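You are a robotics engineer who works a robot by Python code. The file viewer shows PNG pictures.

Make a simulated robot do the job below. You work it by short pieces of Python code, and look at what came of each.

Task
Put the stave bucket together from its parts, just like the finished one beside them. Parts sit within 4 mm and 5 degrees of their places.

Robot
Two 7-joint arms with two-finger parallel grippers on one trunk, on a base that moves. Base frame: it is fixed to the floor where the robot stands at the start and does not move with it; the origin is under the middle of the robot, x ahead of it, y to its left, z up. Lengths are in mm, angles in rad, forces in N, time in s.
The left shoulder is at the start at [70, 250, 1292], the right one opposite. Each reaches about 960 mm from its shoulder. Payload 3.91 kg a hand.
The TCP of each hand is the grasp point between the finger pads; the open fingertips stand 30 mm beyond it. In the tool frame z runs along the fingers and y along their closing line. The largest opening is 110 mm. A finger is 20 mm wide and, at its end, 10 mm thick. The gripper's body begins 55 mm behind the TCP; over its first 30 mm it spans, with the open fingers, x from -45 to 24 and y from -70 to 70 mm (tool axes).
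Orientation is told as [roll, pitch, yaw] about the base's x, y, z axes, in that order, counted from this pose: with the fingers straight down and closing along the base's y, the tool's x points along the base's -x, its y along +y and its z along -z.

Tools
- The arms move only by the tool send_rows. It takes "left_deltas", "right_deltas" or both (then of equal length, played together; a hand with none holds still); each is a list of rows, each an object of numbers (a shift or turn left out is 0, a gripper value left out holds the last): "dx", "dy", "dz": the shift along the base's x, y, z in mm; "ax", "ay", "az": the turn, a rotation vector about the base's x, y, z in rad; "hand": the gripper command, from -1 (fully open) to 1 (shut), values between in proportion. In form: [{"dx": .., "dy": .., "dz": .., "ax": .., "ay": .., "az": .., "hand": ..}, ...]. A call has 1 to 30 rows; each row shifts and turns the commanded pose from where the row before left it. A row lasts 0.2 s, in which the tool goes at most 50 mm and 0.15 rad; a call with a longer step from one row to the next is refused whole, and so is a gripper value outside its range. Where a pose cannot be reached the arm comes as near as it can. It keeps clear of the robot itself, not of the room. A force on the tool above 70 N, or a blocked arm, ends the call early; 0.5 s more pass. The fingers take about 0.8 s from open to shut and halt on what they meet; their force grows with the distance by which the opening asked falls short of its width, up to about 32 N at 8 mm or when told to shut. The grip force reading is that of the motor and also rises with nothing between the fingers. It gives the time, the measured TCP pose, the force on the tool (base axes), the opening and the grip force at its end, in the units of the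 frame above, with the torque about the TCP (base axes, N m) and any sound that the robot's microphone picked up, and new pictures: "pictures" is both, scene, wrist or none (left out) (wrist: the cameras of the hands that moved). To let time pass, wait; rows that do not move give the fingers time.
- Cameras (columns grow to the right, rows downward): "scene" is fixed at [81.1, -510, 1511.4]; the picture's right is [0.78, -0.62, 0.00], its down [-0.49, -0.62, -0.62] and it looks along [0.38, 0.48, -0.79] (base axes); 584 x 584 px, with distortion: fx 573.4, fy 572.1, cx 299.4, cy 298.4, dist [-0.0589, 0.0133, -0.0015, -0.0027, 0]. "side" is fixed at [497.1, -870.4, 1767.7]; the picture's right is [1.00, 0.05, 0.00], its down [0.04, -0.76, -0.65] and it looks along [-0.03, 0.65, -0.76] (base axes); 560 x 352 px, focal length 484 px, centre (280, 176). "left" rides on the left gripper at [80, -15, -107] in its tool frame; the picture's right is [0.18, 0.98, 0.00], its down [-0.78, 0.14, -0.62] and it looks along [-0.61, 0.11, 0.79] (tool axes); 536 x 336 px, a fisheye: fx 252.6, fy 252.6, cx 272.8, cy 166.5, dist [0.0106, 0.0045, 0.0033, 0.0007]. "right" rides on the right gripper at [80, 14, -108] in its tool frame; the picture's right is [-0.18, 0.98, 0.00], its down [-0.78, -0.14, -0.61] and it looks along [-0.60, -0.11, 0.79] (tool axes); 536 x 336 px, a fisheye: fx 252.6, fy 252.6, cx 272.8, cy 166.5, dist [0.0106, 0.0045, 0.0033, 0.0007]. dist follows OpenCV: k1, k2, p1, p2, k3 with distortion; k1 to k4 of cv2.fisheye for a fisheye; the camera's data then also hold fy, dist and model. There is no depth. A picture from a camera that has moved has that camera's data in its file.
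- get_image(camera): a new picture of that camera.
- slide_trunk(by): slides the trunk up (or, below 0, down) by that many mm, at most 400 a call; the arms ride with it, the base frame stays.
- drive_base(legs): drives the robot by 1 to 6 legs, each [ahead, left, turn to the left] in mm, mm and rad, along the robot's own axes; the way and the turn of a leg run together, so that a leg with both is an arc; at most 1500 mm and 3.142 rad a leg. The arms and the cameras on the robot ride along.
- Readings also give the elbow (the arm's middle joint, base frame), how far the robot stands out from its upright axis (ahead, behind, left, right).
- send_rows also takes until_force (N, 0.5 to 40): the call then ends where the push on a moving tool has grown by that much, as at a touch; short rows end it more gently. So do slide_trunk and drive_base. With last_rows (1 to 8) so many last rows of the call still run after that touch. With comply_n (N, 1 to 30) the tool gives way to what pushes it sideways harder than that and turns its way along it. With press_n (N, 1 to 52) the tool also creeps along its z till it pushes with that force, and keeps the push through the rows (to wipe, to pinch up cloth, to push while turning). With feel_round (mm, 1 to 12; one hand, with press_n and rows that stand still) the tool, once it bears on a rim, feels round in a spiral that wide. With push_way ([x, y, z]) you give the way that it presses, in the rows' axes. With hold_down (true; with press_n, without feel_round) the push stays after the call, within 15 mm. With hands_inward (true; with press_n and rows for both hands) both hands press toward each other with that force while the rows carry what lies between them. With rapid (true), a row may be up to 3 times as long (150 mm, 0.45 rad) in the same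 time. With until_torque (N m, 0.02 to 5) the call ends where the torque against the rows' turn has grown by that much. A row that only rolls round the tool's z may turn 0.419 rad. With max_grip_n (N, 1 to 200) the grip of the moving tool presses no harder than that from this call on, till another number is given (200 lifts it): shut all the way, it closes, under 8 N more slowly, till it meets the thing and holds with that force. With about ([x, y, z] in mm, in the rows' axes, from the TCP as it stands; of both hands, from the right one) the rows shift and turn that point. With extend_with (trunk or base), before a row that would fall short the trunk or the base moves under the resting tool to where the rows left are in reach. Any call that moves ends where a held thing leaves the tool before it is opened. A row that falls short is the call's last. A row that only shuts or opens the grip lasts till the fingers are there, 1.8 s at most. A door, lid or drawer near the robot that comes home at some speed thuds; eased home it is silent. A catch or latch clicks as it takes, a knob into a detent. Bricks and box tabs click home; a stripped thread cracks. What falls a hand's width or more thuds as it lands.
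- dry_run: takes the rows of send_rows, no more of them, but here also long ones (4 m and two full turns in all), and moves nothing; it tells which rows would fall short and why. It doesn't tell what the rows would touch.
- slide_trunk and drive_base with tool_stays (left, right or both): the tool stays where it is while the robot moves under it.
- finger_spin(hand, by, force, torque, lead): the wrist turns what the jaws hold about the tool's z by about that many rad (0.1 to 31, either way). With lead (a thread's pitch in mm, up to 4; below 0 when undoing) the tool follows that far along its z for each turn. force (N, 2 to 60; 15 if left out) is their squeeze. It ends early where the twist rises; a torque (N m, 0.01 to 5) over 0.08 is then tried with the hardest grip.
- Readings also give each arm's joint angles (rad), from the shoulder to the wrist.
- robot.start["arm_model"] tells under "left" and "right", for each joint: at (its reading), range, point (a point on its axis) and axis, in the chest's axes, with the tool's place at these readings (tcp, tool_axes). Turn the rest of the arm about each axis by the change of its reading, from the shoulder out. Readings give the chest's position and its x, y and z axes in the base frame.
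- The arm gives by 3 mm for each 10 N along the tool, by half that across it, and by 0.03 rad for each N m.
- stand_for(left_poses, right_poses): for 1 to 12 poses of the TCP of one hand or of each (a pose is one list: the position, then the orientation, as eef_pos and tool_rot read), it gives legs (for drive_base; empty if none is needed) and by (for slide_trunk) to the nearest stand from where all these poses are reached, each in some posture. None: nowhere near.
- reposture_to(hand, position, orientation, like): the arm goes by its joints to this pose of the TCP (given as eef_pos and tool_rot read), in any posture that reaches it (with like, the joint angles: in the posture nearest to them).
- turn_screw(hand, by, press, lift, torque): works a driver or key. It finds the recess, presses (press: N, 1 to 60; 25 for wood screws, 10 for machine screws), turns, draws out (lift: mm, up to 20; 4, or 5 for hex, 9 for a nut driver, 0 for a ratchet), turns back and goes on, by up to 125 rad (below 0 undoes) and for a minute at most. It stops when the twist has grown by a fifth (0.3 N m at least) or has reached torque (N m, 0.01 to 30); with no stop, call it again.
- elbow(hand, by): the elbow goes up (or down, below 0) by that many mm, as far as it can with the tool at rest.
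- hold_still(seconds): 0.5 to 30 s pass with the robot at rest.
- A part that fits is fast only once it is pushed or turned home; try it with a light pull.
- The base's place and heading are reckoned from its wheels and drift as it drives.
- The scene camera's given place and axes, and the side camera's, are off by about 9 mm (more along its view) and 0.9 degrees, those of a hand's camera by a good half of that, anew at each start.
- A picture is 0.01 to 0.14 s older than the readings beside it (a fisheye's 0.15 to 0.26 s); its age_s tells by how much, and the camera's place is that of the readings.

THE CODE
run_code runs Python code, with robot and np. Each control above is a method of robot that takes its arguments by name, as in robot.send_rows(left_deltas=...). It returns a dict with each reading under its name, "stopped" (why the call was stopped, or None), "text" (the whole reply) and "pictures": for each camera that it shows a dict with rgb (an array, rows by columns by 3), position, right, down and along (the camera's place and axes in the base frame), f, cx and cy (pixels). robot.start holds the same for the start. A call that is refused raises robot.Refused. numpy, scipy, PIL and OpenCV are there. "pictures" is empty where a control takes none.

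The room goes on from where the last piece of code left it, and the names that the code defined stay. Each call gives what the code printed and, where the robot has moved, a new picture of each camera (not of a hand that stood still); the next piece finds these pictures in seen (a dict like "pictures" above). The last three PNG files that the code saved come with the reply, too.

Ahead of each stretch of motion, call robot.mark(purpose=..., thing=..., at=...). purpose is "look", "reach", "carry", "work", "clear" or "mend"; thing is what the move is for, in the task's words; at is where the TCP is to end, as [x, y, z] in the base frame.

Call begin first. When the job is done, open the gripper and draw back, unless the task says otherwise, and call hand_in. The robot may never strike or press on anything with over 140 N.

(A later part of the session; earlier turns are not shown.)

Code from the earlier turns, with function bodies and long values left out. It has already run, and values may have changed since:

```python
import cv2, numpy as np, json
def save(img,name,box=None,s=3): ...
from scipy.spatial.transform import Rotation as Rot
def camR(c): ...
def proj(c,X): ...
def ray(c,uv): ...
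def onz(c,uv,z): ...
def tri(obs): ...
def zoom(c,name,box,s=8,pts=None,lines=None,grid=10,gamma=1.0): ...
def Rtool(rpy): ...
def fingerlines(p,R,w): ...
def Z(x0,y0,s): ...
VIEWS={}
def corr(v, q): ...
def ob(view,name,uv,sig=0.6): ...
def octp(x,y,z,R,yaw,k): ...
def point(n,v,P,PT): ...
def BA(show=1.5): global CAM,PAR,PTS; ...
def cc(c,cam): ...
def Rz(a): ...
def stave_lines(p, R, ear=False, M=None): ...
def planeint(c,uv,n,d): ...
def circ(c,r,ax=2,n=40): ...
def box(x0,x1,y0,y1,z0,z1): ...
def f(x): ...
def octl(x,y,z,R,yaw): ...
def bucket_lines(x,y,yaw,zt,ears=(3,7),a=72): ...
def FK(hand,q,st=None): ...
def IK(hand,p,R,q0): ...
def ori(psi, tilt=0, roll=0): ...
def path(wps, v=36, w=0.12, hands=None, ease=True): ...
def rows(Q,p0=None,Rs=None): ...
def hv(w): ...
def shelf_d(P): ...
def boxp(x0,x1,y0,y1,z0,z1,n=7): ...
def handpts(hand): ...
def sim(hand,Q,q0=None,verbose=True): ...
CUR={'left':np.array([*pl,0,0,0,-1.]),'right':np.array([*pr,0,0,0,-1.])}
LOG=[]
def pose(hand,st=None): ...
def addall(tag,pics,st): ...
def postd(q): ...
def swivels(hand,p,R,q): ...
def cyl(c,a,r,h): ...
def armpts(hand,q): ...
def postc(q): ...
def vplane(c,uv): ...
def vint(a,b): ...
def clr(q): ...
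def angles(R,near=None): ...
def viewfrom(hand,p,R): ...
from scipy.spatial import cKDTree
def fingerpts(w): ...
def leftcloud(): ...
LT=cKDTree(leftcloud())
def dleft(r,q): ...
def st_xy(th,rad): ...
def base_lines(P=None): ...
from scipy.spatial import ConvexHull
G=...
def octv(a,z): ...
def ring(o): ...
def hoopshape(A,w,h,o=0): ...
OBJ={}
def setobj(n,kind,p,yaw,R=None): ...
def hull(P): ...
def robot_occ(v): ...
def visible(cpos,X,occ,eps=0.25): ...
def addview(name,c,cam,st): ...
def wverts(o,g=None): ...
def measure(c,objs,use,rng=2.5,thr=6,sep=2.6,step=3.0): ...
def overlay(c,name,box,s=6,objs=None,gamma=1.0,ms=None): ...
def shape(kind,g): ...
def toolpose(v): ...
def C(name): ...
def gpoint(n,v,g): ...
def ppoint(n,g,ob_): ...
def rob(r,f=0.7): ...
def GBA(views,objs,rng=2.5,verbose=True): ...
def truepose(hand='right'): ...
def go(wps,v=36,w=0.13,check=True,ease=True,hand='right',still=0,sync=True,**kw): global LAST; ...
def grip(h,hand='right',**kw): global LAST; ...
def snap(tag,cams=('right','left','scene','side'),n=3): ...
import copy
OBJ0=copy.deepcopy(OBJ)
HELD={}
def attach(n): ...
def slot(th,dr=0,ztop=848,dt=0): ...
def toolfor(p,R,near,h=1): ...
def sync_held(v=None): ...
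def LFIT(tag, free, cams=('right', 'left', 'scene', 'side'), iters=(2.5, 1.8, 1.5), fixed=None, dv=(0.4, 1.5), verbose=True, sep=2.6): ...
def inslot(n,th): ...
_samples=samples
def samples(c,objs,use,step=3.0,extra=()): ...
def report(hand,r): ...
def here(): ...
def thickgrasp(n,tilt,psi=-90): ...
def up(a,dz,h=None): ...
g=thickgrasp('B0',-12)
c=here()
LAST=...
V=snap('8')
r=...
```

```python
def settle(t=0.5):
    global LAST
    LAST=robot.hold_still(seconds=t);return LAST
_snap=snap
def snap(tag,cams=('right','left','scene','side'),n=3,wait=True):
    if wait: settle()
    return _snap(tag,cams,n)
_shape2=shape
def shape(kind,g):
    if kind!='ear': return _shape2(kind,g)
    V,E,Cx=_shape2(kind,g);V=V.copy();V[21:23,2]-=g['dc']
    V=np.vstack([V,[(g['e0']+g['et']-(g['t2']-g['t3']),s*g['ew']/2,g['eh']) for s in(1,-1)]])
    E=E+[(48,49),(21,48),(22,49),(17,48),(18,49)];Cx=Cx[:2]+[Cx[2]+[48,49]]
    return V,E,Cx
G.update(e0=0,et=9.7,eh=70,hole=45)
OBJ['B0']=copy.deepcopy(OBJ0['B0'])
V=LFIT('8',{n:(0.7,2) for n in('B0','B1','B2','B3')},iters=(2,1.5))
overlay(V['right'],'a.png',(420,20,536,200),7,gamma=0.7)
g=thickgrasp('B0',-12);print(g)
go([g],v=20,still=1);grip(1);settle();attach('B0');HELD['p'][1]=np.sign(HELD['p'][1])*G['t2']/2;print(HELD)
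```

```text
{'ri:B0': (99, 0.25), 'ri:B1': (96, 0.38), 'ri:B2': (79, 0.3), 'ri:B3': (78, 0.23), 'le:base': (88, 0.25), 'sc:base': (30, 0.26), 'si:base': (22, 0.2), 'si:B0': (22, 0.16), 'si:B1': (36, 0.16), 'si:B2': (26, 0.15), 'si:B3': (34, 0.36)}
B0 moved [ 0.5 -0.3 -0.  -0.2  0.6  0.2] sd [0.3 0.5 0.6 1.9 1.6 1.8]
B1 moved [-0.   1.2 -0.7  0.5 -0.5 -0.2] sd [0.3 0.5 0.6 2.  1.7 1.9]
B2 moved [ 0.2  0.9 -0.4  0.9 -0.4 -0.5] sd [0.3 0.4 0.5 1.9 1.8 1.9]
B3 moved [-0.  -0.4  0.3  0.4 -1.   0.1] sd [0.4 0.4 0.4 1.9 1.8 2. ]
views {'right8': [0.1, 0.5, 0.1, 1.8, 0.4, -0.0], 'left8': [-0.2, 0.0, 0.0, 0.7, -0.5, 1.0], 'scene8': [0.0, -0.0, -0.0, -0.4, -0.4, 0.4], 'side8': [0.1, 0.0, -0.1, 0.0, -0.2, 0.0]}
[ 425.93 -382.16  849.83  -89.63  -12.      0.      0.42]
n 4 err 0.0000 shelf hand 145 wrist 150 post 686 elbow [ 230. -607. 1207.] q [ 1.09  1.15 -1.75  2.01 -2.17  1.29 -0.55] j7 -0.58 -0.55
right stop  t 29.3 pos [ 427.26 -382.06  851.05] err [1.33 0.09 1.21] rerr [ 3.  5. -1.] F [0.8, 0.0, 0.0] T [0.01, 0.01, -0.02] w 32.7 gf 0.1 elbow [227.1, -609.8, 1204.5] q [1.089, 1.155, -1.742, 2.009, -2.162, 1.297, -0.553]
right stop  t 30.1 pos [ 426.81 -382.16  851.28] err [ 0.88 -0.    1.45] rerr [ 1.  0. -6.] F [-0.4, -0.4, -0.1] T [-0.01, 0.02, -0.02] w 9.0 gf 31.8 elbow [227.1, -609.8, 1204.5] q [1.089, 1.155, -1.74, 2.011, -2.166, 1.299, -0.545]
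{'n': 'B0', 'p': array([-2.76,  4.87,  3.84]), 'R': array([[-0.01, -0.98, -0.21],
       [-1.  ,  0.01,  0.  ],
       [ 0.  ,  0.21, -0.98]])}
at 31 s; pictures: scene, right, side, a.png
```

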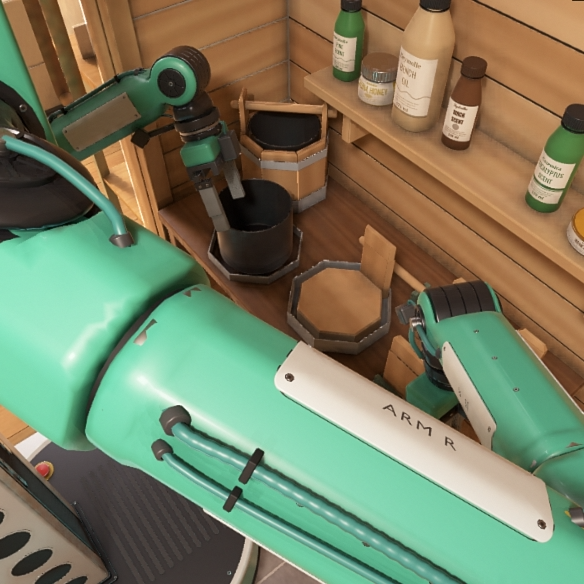

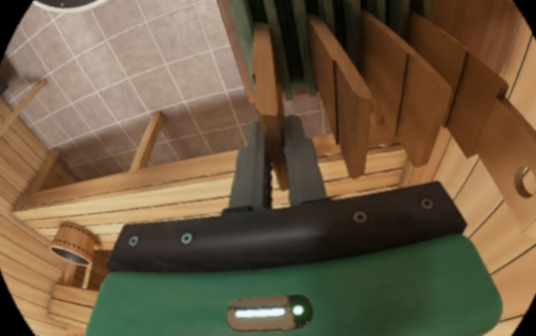

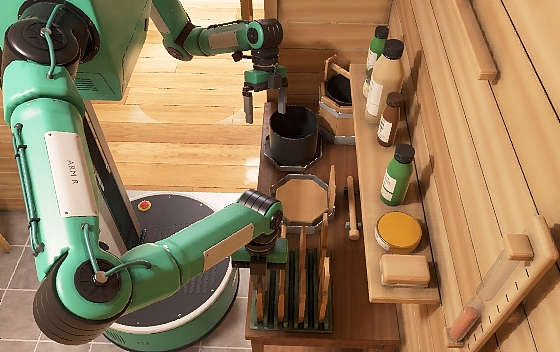

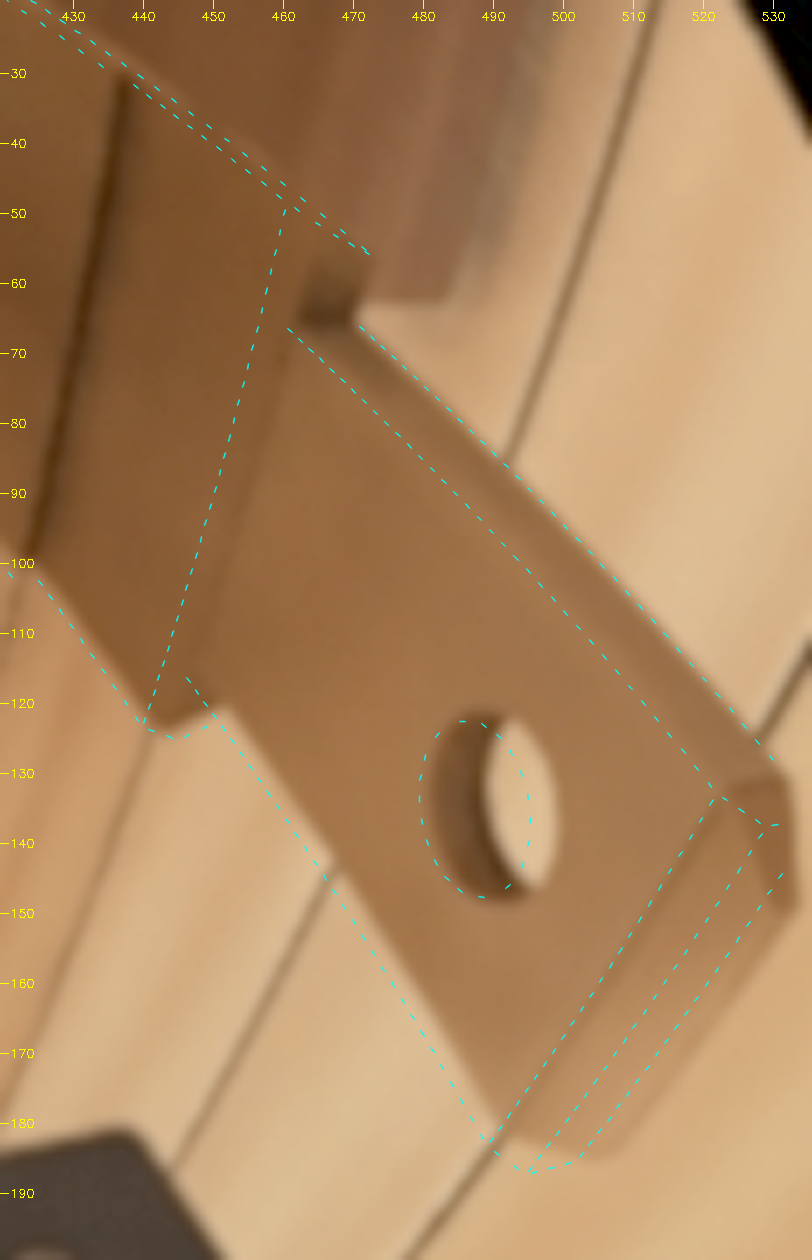

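```python
def square_held():
    R=HELD['R'];x=np.array([0,np.sign(R[1,0]),0.]);z=R[:,2]-x*(R[:,2]@x);z/=np.linalg.norm(z);HELD['R']=np.c_[x,np.cross(z,x),z]
square_held();c=here();T=toolfor(*slot(315,-3,885,-6),45);print(T)
robot.mark(purpose='carry',thing='second stave into the base',at=toolfor(*slot(315,0,846),45)[:3].tolist())
go([up(c,30,1),[c[0]-1,-330,892,-89,-12,0,1],[c[0],-235,893,-80,-12,0,1],[455,-178,893,-40,-12,0,1],[520,-156,891,15,-12,0,1],T],w=0.14)
V=snap('9');sync_held();inslot('B0',315)
V=LFIT('9',{'B0':(1.2,10)});inslot('B0',315)
overlay(V['right'],'a.png',(170,0,400,190),6,gamma=0.7);overlay(V['left'],'b.png',(195,100,335,225),9,gamma=0.7);overlay(V['side'],'c.png',(270,120,370,240),9)
```

```text
[ 556.64 -139.72  888.19   45.41  -11.95    0.      1.  ]
n 22 err 0.0000 shelf hand 24 wrist 66 post 495 elbow [ 397. -474. 1236.] q [ 1.42  0.64 -1.97  1.78 -1.92  0.94 -2.66] j7 -2.66 -0.38
right stop  t 35.9 pos [ 554.89 -139.3   888.48] err [-1.75  0.42  0.29] rerr [-3. -2. -1.] F [-0.3, -0.2, 0.0] T [0.01, -0.01, -0.01] w 9.0 gf 32.0 elbow [396.9, -473.9, 1239.2] q [1.428, 0.641, -1.974, 1.791, -1.925, 0.941, -2.646]
B0 slot 315 top r,t,z [ -4.07  -7.94 884.53] foot r,t,z [ -3.38  -8.06 744.53] rot deg [-0.05 -0.28 -0.02]
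{'ri:base': (72, 0.3), 'ri:B0': (91, 0.34), 'le:base': (94, 0.27), 'le:B0': (18, 0.23), 'si:base': (13, 0.13), 'si:B0': (11, 0.13)}
B0 moved [ 0.4 -0.5  1.   0.3  8.6  6.2] sd [0.4 0.3 0.6 3.2 3.3 4.1]
views {'right9': [0.1, 0.5, -0.3, 1.3, 0.5, -0.6], 'left9': [-0.2, 0.0, -0.0, 0.6, -0.7, 1.2], 'scene9': [-0.1, -0.0, -0.0, -0.1, 0.7, -0.2], 'side9': [0.0, 0.0, -0.0, 0.4, -0.2, 0.1]}
B0 slot 315 top r,t,z [ -3.37  -8.01 885.57] foot r,t,z [ -3.57  -8.94 745.58] rot deg [-0.38  0.09  0.33]
at 36 s; pictures: scene, right, side, a.png, b.png, c.png
```

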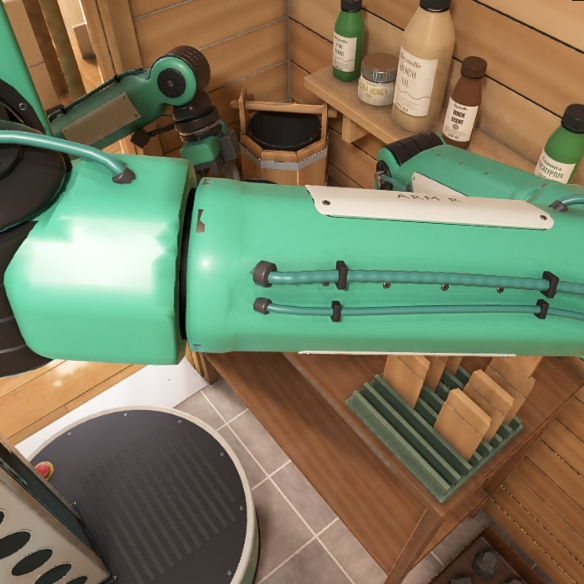

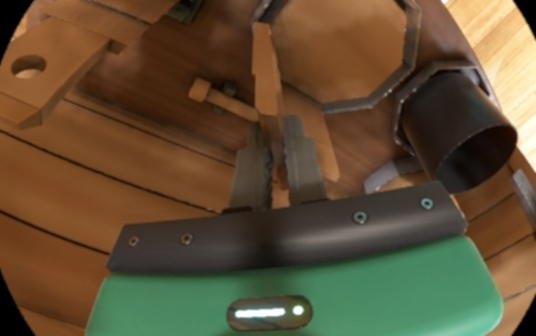

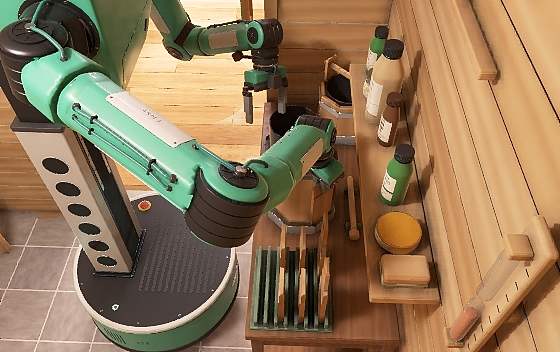

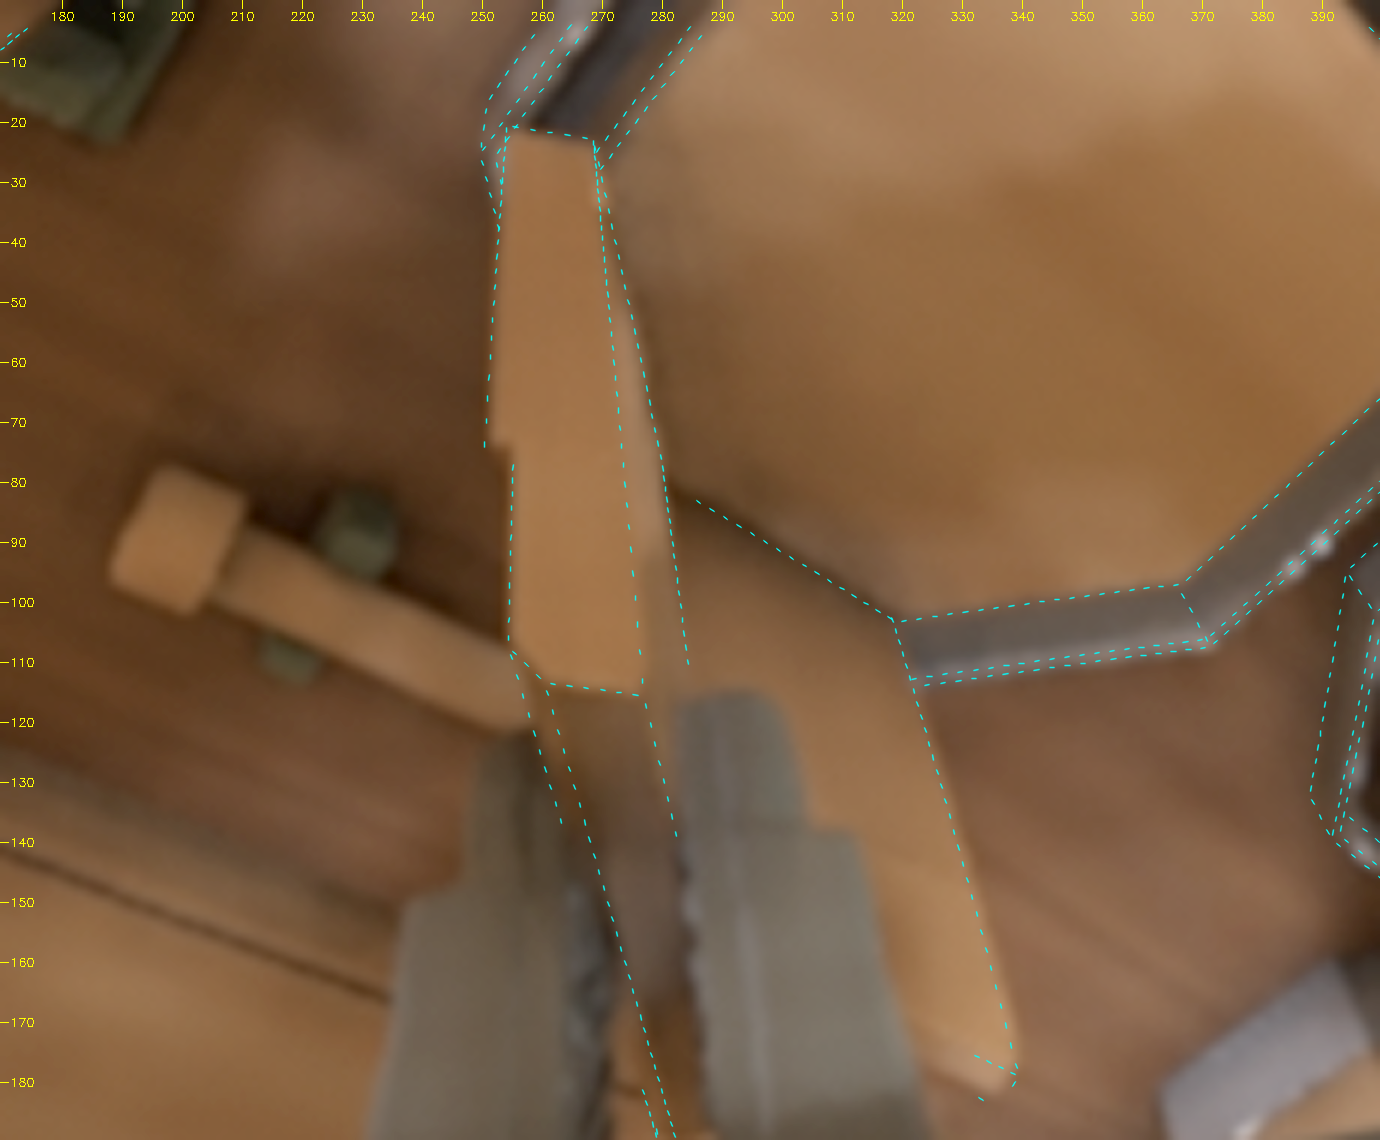

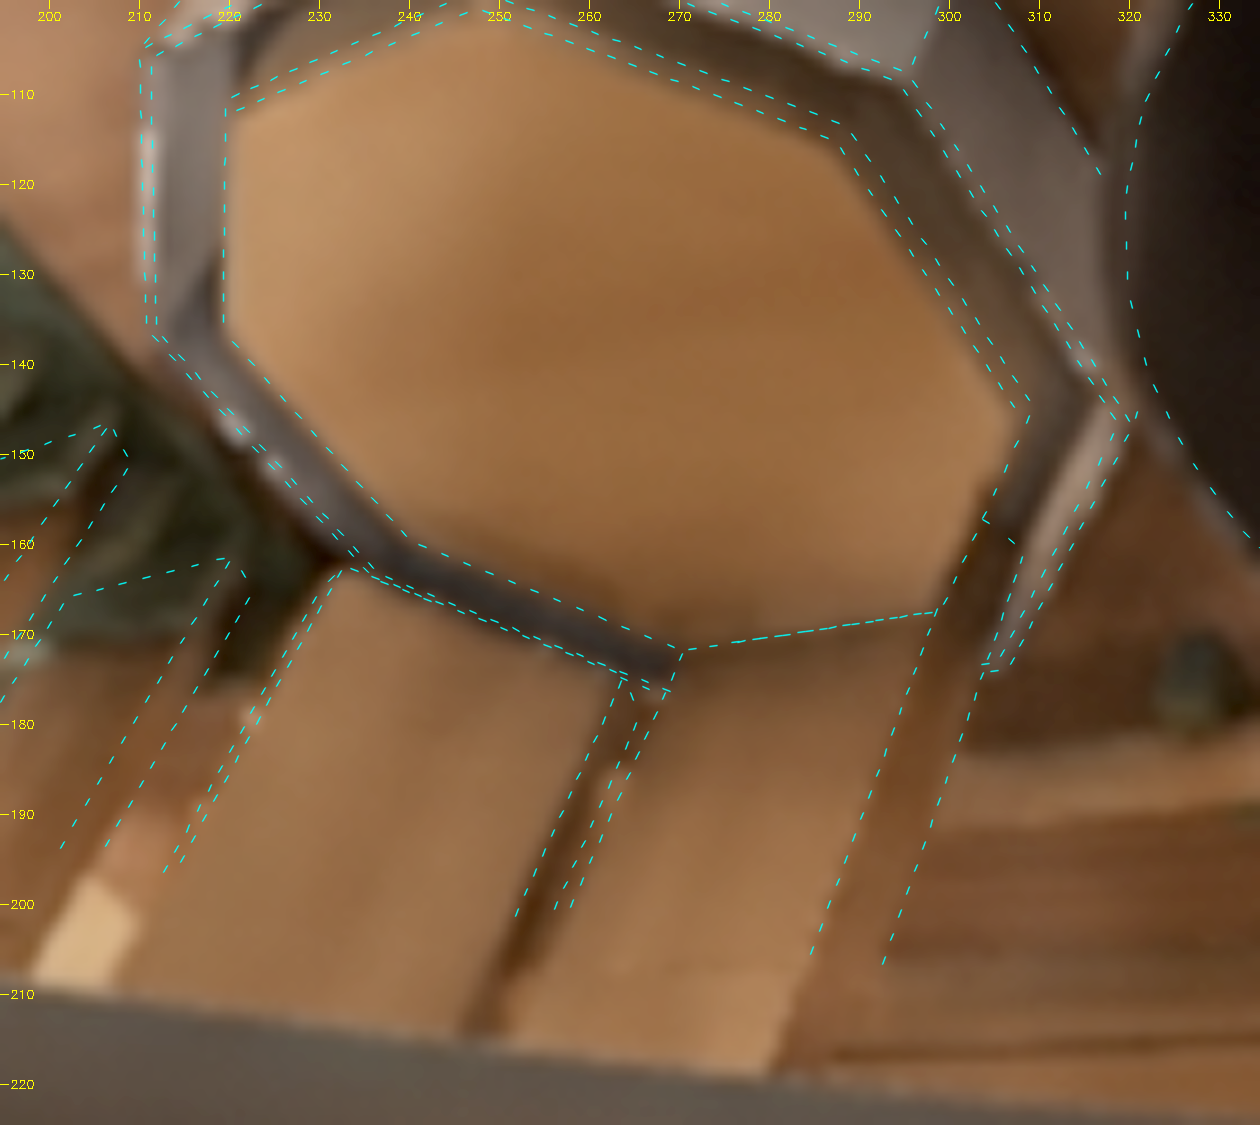

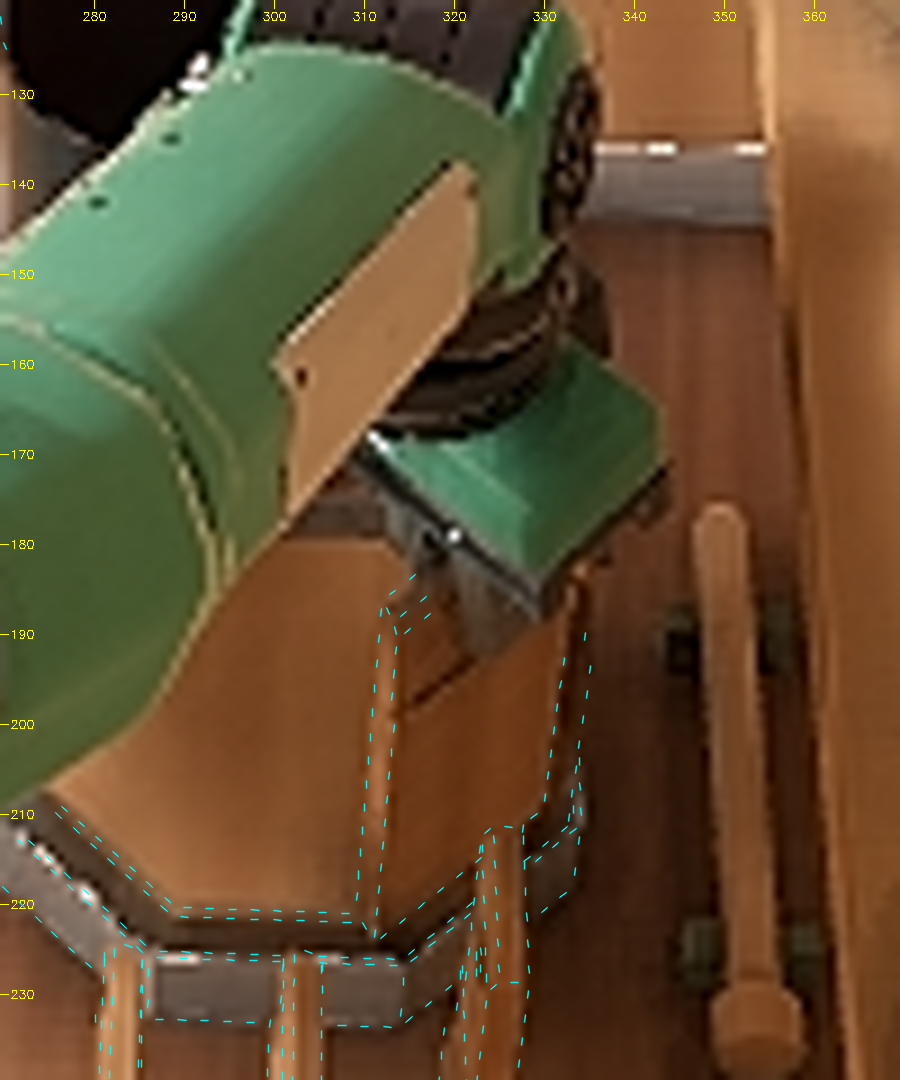

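```python
def insert(n,th,dt=0,dr=-0.3,f=5):
    attach(n);ps=CUR['right'][3]
    r=go([toolfor(*slot(th,dr,880,dt),ps),toolfor(*slot(th,dr,868,dt),ps),toolfor(*slot(th,dr+0.2,842,dt),ps)],v=5,until_force=f)
    sync_held();top,foot=inslot(n,th);return top[2]
zt=insert('B0',315,-0.4)
V=snap('10');sync_held();V=LFIT('10',{'B0':(0.7,5),'A0':(0.7,6)},iters=(2,1.5));inslot('B0',315);inslot('A0',0)
overlay(V['right'],'a.png',(170,0,400,230),5,gamma=0.7);overlay(V['left'],'b.png',(195,100,335,225),9,gamma=0.7)
```

```text
n 11 err 0.0001 shelf hand 21 wrist 43 post 508 elbow [ 401. -459. 1213.] q [ 1.35  0.6  -1.99  1.7  -1.97  0.88 -2.65] j7 -2.65 -2.65
right stop stopped in row 11 (right hand): the force on the tool change t 39.3 pos [ 561.5  -136.89  847.13] err [-0.63  0.34  2.98] rerr [7. 2. 5.] F [0.0, 0.7, 0.1] T [0.09, -0.02, -0.01] w 9.0 gf 32.1 elbow [402.9, -461.9, 1214.7] q [1.374, 0.602, -2.002, 1.71, -1.957, 0.871, -2.651]
B0 slot 315 top r,t,z [ -0.81  -0.59 845.02] foot r,t,z [ -1.67  -0.06 705.02] rot deg [0.22 0.35 0.27]
{'ri:base': (119, 0.31), 'ri:A0': (28, 0.16), 'ri:B0': (71, 0.37), 'le:base': (81, 0.22), 'le:A0': (34, 0.27), 'le:B0': (9, 0.32), 'si:base': (10, 0.14), 'si:A0': (2, 0.16), 'si:B0': (4, 0.42)}
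B0 moved [ 0.2 -0.2 -0.5  1.7 -1.   1.4] sd [0.3 0.3 0.5 3.2 3.4 3.4]
A0 moved [-0.5  0.5 -0.1  1.   1.8  2.2] sd [0.4 0.4 0.7 4.6 4.6 5. ]
views {'right10': [-0.3, 0.2, -0.7, -0.1, 0.8, -0.3], 'left10': [-0.2, 0.0, -0.1, 0.8, 0.1, 0.6], 'scene10': [-0.1, -0.0, 0.0, -0.2, 0.6, -0.2], 'side10': [0.0, 0.0, -0.0, 0.2, -0.3, -0.1]}
B0 slot 315 top r,t,z [ -0.53  -0.67 844.61] foot r,t,z [ -1.5    0.1  704.61] rot deg [0.32 0.39 0.35]
A0 slot 0 top r,t,z [ -0.95  -0.32 846.64] foot r,t,z [ -1.64  -0.1  706.64] rot deg [ 0.09  0.28 -0.16]
at 40 s; pictures: scene, right, side, a.png, b.png
```

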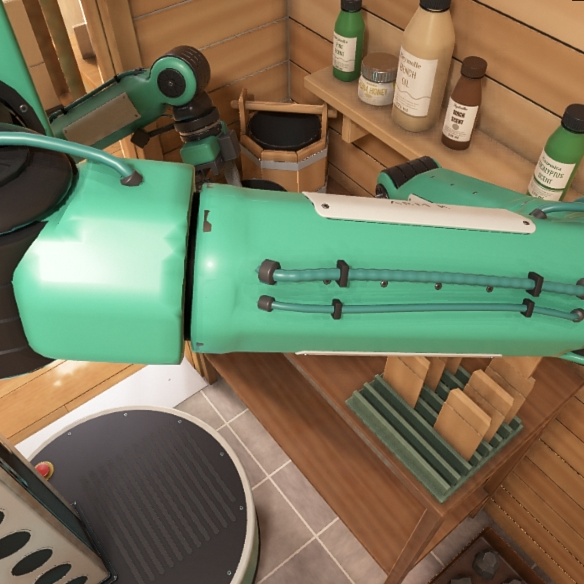

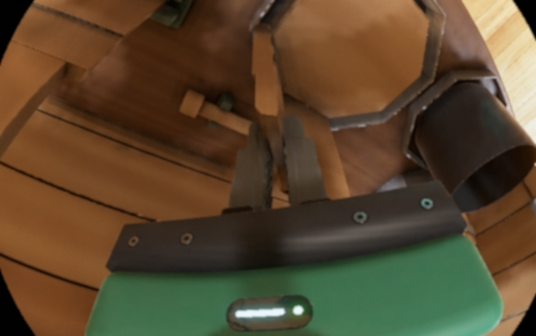

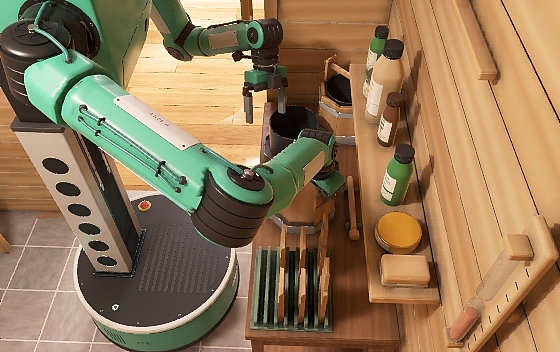

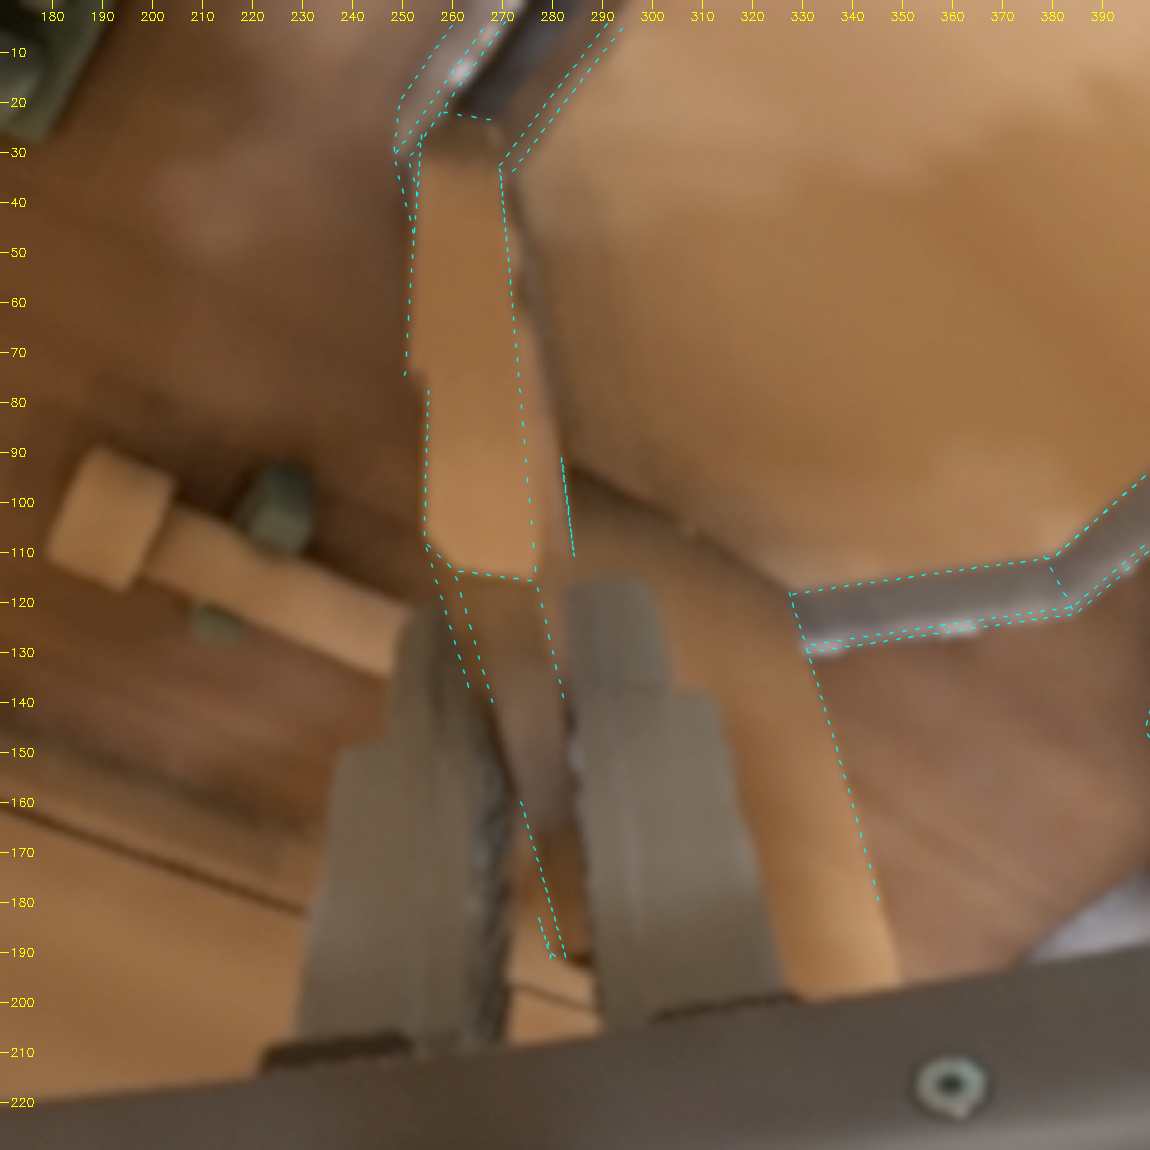

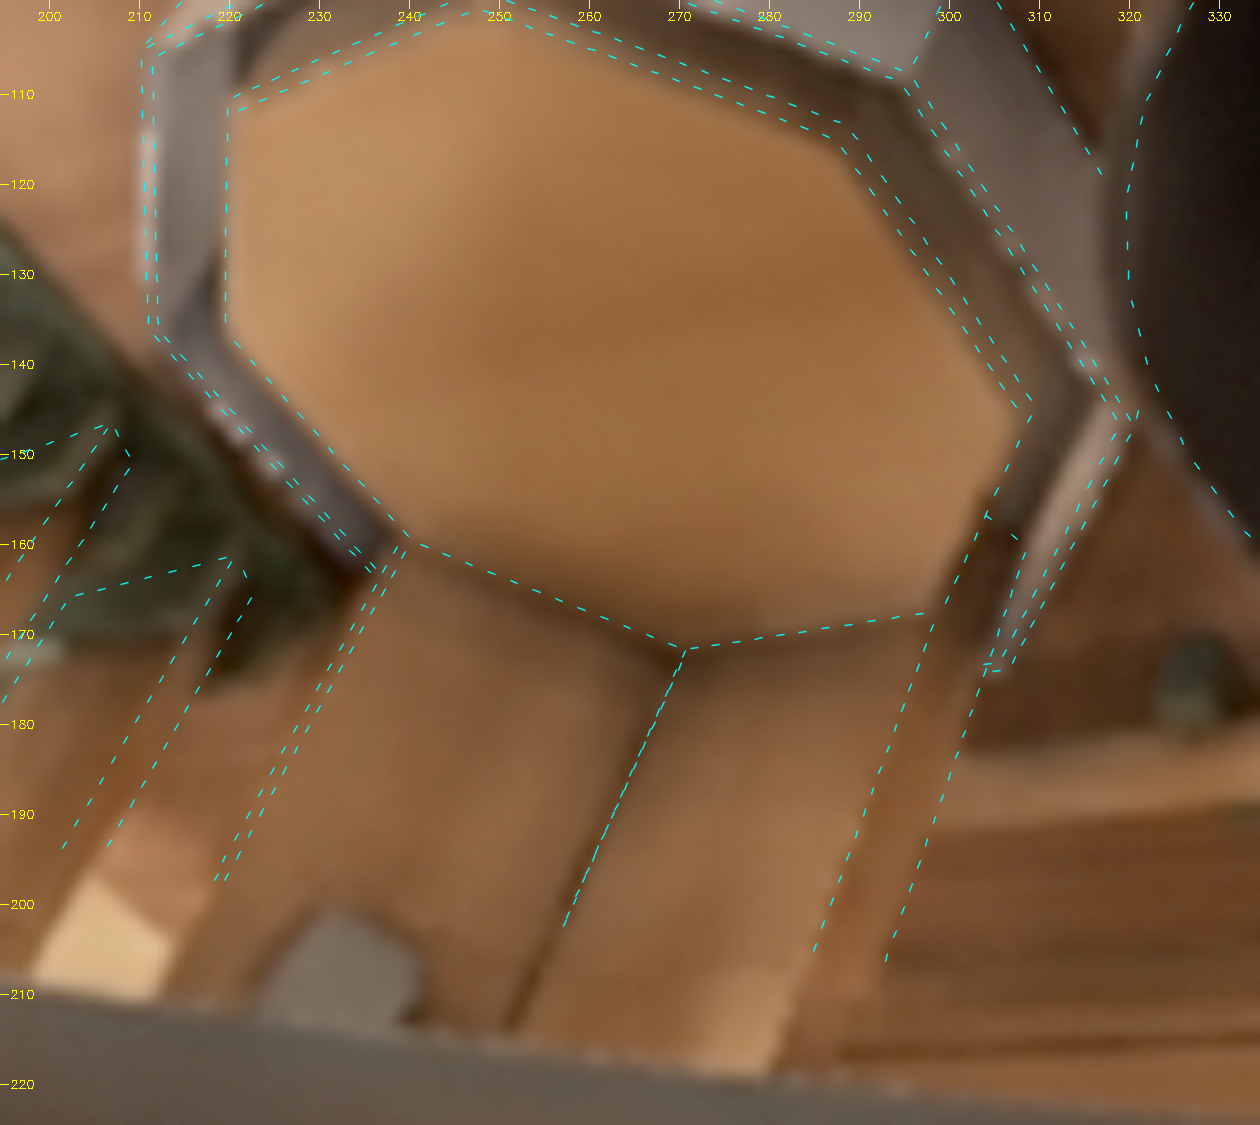

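```python
def pick(n,tilt,tag,psi=-90):
    V=snap(tag);V=LFIT(tag,{n:(0.7,2)},iters=(2,1.5),cams=('right','side','scene'))
    g=thickgrasp(n,tilt,psi);go([g],v=20,still=1);grip(1);settle();attach(n)
    th=G['t2'] if OBJ[n]['kind']=='stave' else G['et']
    print('offset across',HELD['p'][1]-np.sign(HELD['p'][1])*th/2);HELD['p'][1]=np.sign(HELD['p'][1])*th/2;square_held()
    assert 5<LAST['right_gripper_width']<11
robot.mark(purpose='clear',thing='second stave',at=up(here(),45)[:3].tolist())
grip(hv(28));c=here()
g=thickgrasp('A1',25);print(g)
robot.mark(purpose='reach',thing='third stave',at=g[:3].tolist())
go([[c[0]-3,c[1]-3,c[2]+42,*c[3:6],hv(28)],[505,-215,908,-20,5,0,hv(32)],up(g,44)],w=0.14)
pick('A1',25,'11')
V=snap('11b',wait=False);overlay(V['right'],'a.png',(170,0,400,230),4,gamma=0.7)
```

```text
right stop  t 40.4 pos [ 563.7  -137.09  847.53] err [1.57 0.14 3.38] rerr [8. 4. 4.] F [-0.3, 0.6, 0.8] T [0.01, 0.02, 0.0] w 27.6 gf 0.1 elbow [400.5, -461.5, 1218.5] q [1.372, 0.602, -2.0, 1.707, -1.953, 0.869, -2.656]
[ 469.73 -281.64  848.66  -89.36   25.      0.      0.42]
n 20 err 0.0000 shelf hand 22 wrist 41 post 509 elbow [ 245. -604. 1231.] q [ 1.26  1.14 -1.83  1.93 -1.52  0.82 -0.93] j7 -2.66 -0.93
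right stop  t 44.9 pos [ 469.44 -283.9   891.75] err [-0.29 -2.26 -0.92] rerr [ 3. -1. -3.] F [-0.7, -0.3, -0.1] T [0.02, 0.02, -0.02] w 31.8 gf 0.0 elbow [244.1, -606.8, 1231.3] q [1.253, 1.143, -1.82, 1.922, -1.52, 0.815, -0.93]
{'ri:base': (38, 0.15), 'ri:A1': (82, 0.2), 'si:base': (10, 0.14), 'si:A1': (13, 0.22), 'sc:base': (14, 0.14)}
A1 moved [-0.8 -0.3  0.3 -0.1 -1.3 -0. ] sd [0.2 0.3 0.6 2.  1.6 1.9]
views {'right11': [0.2, 0.1, 0.2, -0.7, 0.4, -0.7], 'side11': [0.0, -0.0, -0.0, -0.2, -0.1, -0.2], 'scene11': [-0.0, -0.0, 0.0, -0.1, 0.3, 0.3]}
n 5 err 0.0000 shelf hand 101 wrist 105 post 705 elbow [ 255. -596. 1213.] q [ 1.19  1.09 -1.84  1.85 -1.54  0.74 -0.96] j7 -0.96 -0.93
right stop  t 46.5 pos [ 469.22 -280.71  849.28] err [0.29 1.27 0.32] rerr [3. 1. 1.] F [0.8, 0.2, -0.1] T [0.06, -0.03, 0.01] w 31.8 gf 0.1 elbow [253.6, -594.3, 1212.1] q [1.178, 1.094, -1.833, 1.854, -1.545, 0.749, -0.956]
right stop  t 47.3 pos [ 469.36 -280.69  849.57] err [0.42 1.3  0.61] rerr [3. 1. 1.] F [-0.1, 0.2, 0.3] T [-0.02, -0.02, 0.01] w 9.3 gf 32.6 elbow [253.6, -594.3, 1212.1] q [1.18, 1.094, -1.833, 1.854, -1.545, 0.749, -0.955]
offset across -0.320491952445491
at 48 s; pictures: scene, right, side, a.png
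```

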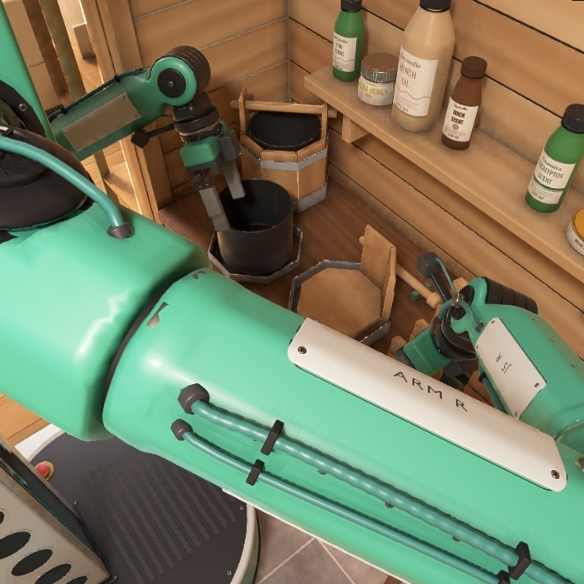

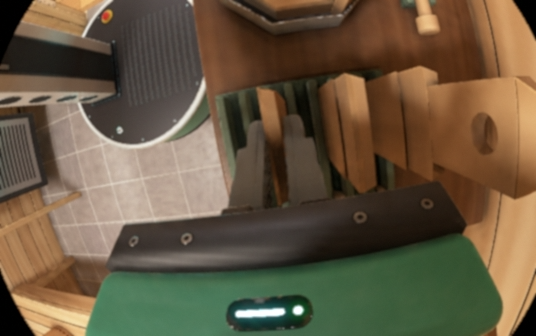

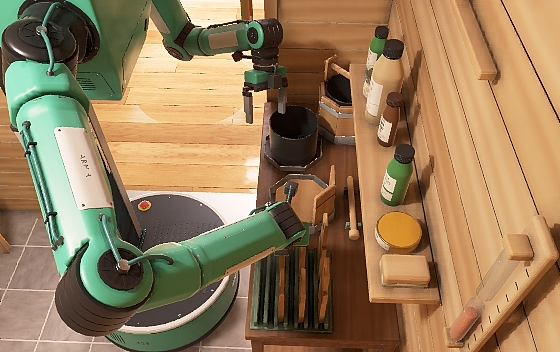

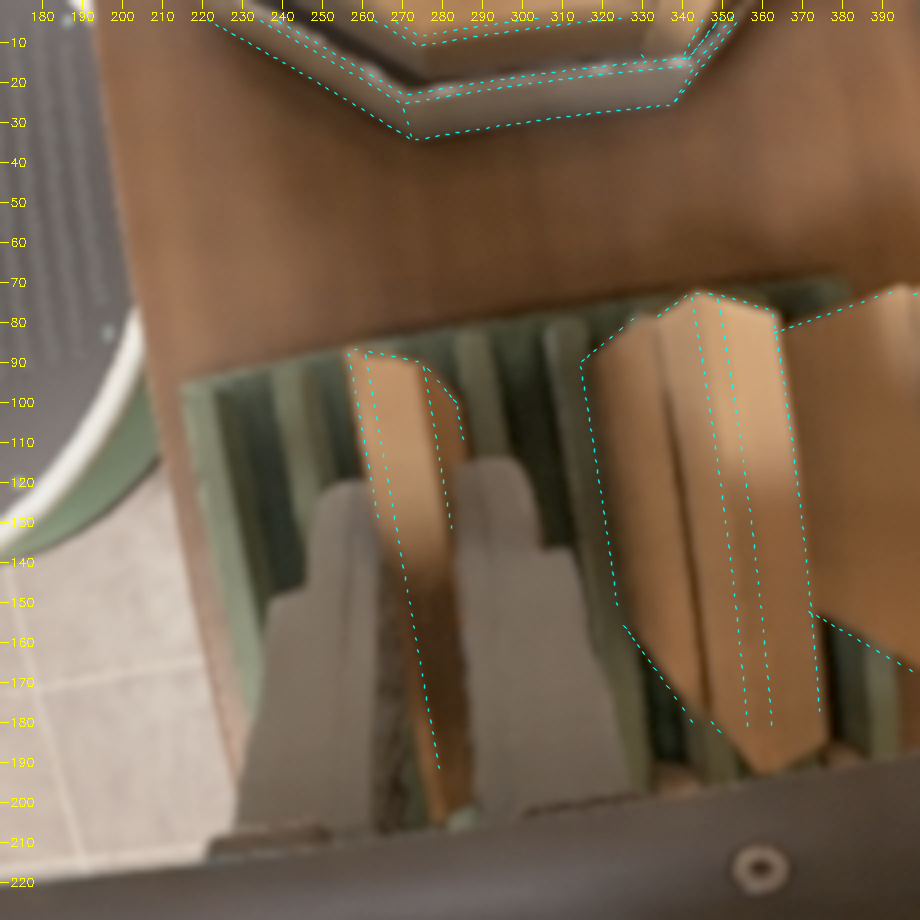

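```python
def cloud(o,step=4):
    V,E,Cx=shape(o['kind'],G);P=[]
    for idx in Cx:
        v=V[idx];h=ConvexHull(v,qhull_options='QJ')
        for s in h.simplices:
            a,b,c=v[s];n=int(max(np.linalg.norm(b-a),np.linalg.norm(c-a),np.linalg.norm(c-b))/step)+1
            i,j=np.meshgrid(np.arange(n+1),np.arange(n+1));m=i+j<=n
            P.append(a+np.outer(i[m]/n,b-a)+np.outer(j[m]/n,c-a))
    P=np.vstack(P);return P[np.unique(np.round(P/(step*0.6)),axis=0,return_index=True)[1]]
CL={}
def wcloud(o):
    if o['kind'] not in CL: CL[o['kind']]=cloud(o)
    return CL[o['kind']]@o['R'].T+o['p']
def pathclear(wps,held=True,v=36,w=0.14,show=True):
    Q=path([here()]+[list(a) for a in wps],v/2,w/2);o=sim('right',Q,verbose=False)
    T=cKDTree(np.vstack([wcloud(ob_) for n,ob_ in OBJ.items() if not(held and n==HELD['n'])]));out=[]
    for r,oo in zip(Q,o):
        R=ori(*r[3:6]);wd=LAST['right_gripper_width'] if held else (1-r[6])*55
        dh=T.query(np.vstack([handpts('right'),fingerpts(wd)])@R.T+r[:3])[0].min();do=0
        if held:
            X=wcloud(dict(kind=OBJ[HELD['n']]['kind'],p=r[:3]+R@HELD['p'],R=R@HELD['R']));do=min(T.query(X)[0].min(),LT.query(X)[0].min())
        out.append((do,dh,dleft(r,oo[7:]),min(oo[1],oo[2])))
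    out=np.array(out)
    if show: print('held',out[:,0].round().astype(int)[::2],'hand',out[:,1].min().round(),'left',out[:,2].min().round(),'shelf',out[:,3].min().round())
    return out
c=here();T=toolfor(*slot(45,-3,885,6),-225);print(T)
W=[up(c,30,1),[c[0],-240,891,-92,25,0,1],[c[0]+2,-180,891,-120,25,0,1],[490,-105,890,-175,25,0,1],[525,-48,888,-215,25,0,1],T]
o=pathclear(W)
assert o[:-4,0].min()>12 and o[:,2].min()>35
robot.mark(purpose='carry',thing='third stave into the base',at=toolfor(*slot(45,0,846),-225)[:3].tolist())
go(W,w=0.14)
V=snap('12');sync_held();inslot('A1',45)
V=LFIT('12',{'A1':(1.0,6),'A0':(0.7,5),'B0':(0.7,5)});inslot('A1',45);inslot('A0',0);inslot('B0',315)
overlay(V['right'],'a.png',(130,0,400,200),5,gamma=0.7);overlay(V['left'],'b.png',(195,100,335,225),9,gamma=0.7);overlay(V['side'],'c.png',(270,120,370,240),9)
```

```text
[ 554.06  -17.88  886.01 -224.59   25.17    0.      1.  ]
held [34 34 33 20 16 16 16 16 16 16 15 15 15 15 15 14 14 14 13  2] hand 20.0 left 45.0 shelf 30.0
n 20 err 0.0001 shelf hand 30 wrist 83 post 304 elbow [ 386. -315. 1055.] q [ 0.92  0.21 -1.38  1.6  -2.6   1.82  2.03] j7 -0.96 2.03
right stop  t 52.2 pos [554.24 -16.89 886.36] err [0.17 0.99 0.36] rerr [ 6.  3. -3.] F [0.3, -0.5, -0.6] T [0.01, 0.01, -0.02] w 9.3 gf 32.7 elbow [421.2, -321.3, 1113.2] q [1.098, 0.227, -1.604, 1.604, -2.393, 1.705, 2.19]
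A1 slot 45 top r,t,z [ -2.18   6.94 885.12] foot r,t,z [ -1.83   7.83 745.13] rot deg [ 0.37 -0.15 -0.05]
{'ri:base': (69, 0.26), 'ri:A0': (55, 0.09), 'ri:B0': (40, 0.39), 'ri:A1': (58, 0.28), 'le:base': (77, 0.23), 'le:A0': (10, 1.19), 'le:B0': (10, 1.06), 'le:A1': (19, 0.07), 'sc:base': (20, 0.11), 'si:base': (26, 0.14), 'si:A0': (8, 0.17), 'si:B0': (8, 0.23), 'si:A1': (18, 0.13)}
A1 moved [ 0.1  0.2 -0.1 -5.3  3.9  1.7] sd [0.3 0.3 0.9 4.3 4.3 4. ]
A0 moved [ 0.2 -0.1  0.1  0.5  0.1 -1. ] sd [0.2 0.3 0.7 4.5 3.7 3.7]
B0 moved [ 0.1 -0.5  0.3  0.8  1.2 -3. ] sd [0.3 0.4 0.6 4.8 4.1 4.6]
views {'right12': [0.5, 0.1, -0.0, 0.3, -1.1, -0.2], 'left12': [-0.2, 0.0, -0.1, 0.7, -0.1, 1.1], 'scene12': [-0.0, 0.0, 0.0, -0.0, -0.0, -0.9], 'side12': [0.0, 0.0, -0.0, 0.0, -0.0, 0.4]}
A1 slot 45 top r,t,z [ -1.97   7.07 885.06] foot r,t,z [ -2.52   7.82 745.07] rot deg [0.31 0.23 0.05]
A0 slot 0 top r,t,z [ -0.72  -0.42 846.77] foot r,t,z [ -1.42  -0.13 706.77] rot deg [ 0.12  0.29 -0.22]
B0 slot 315 top r,t,z [ -0.08  -0.92 844.93] foot r,t,z [ -1.25  -0.19 704.94] rot deg [0.3  0.48 0.17]
at 53 s; pictures: scene, right, side, a.png, b.png, c.png
```

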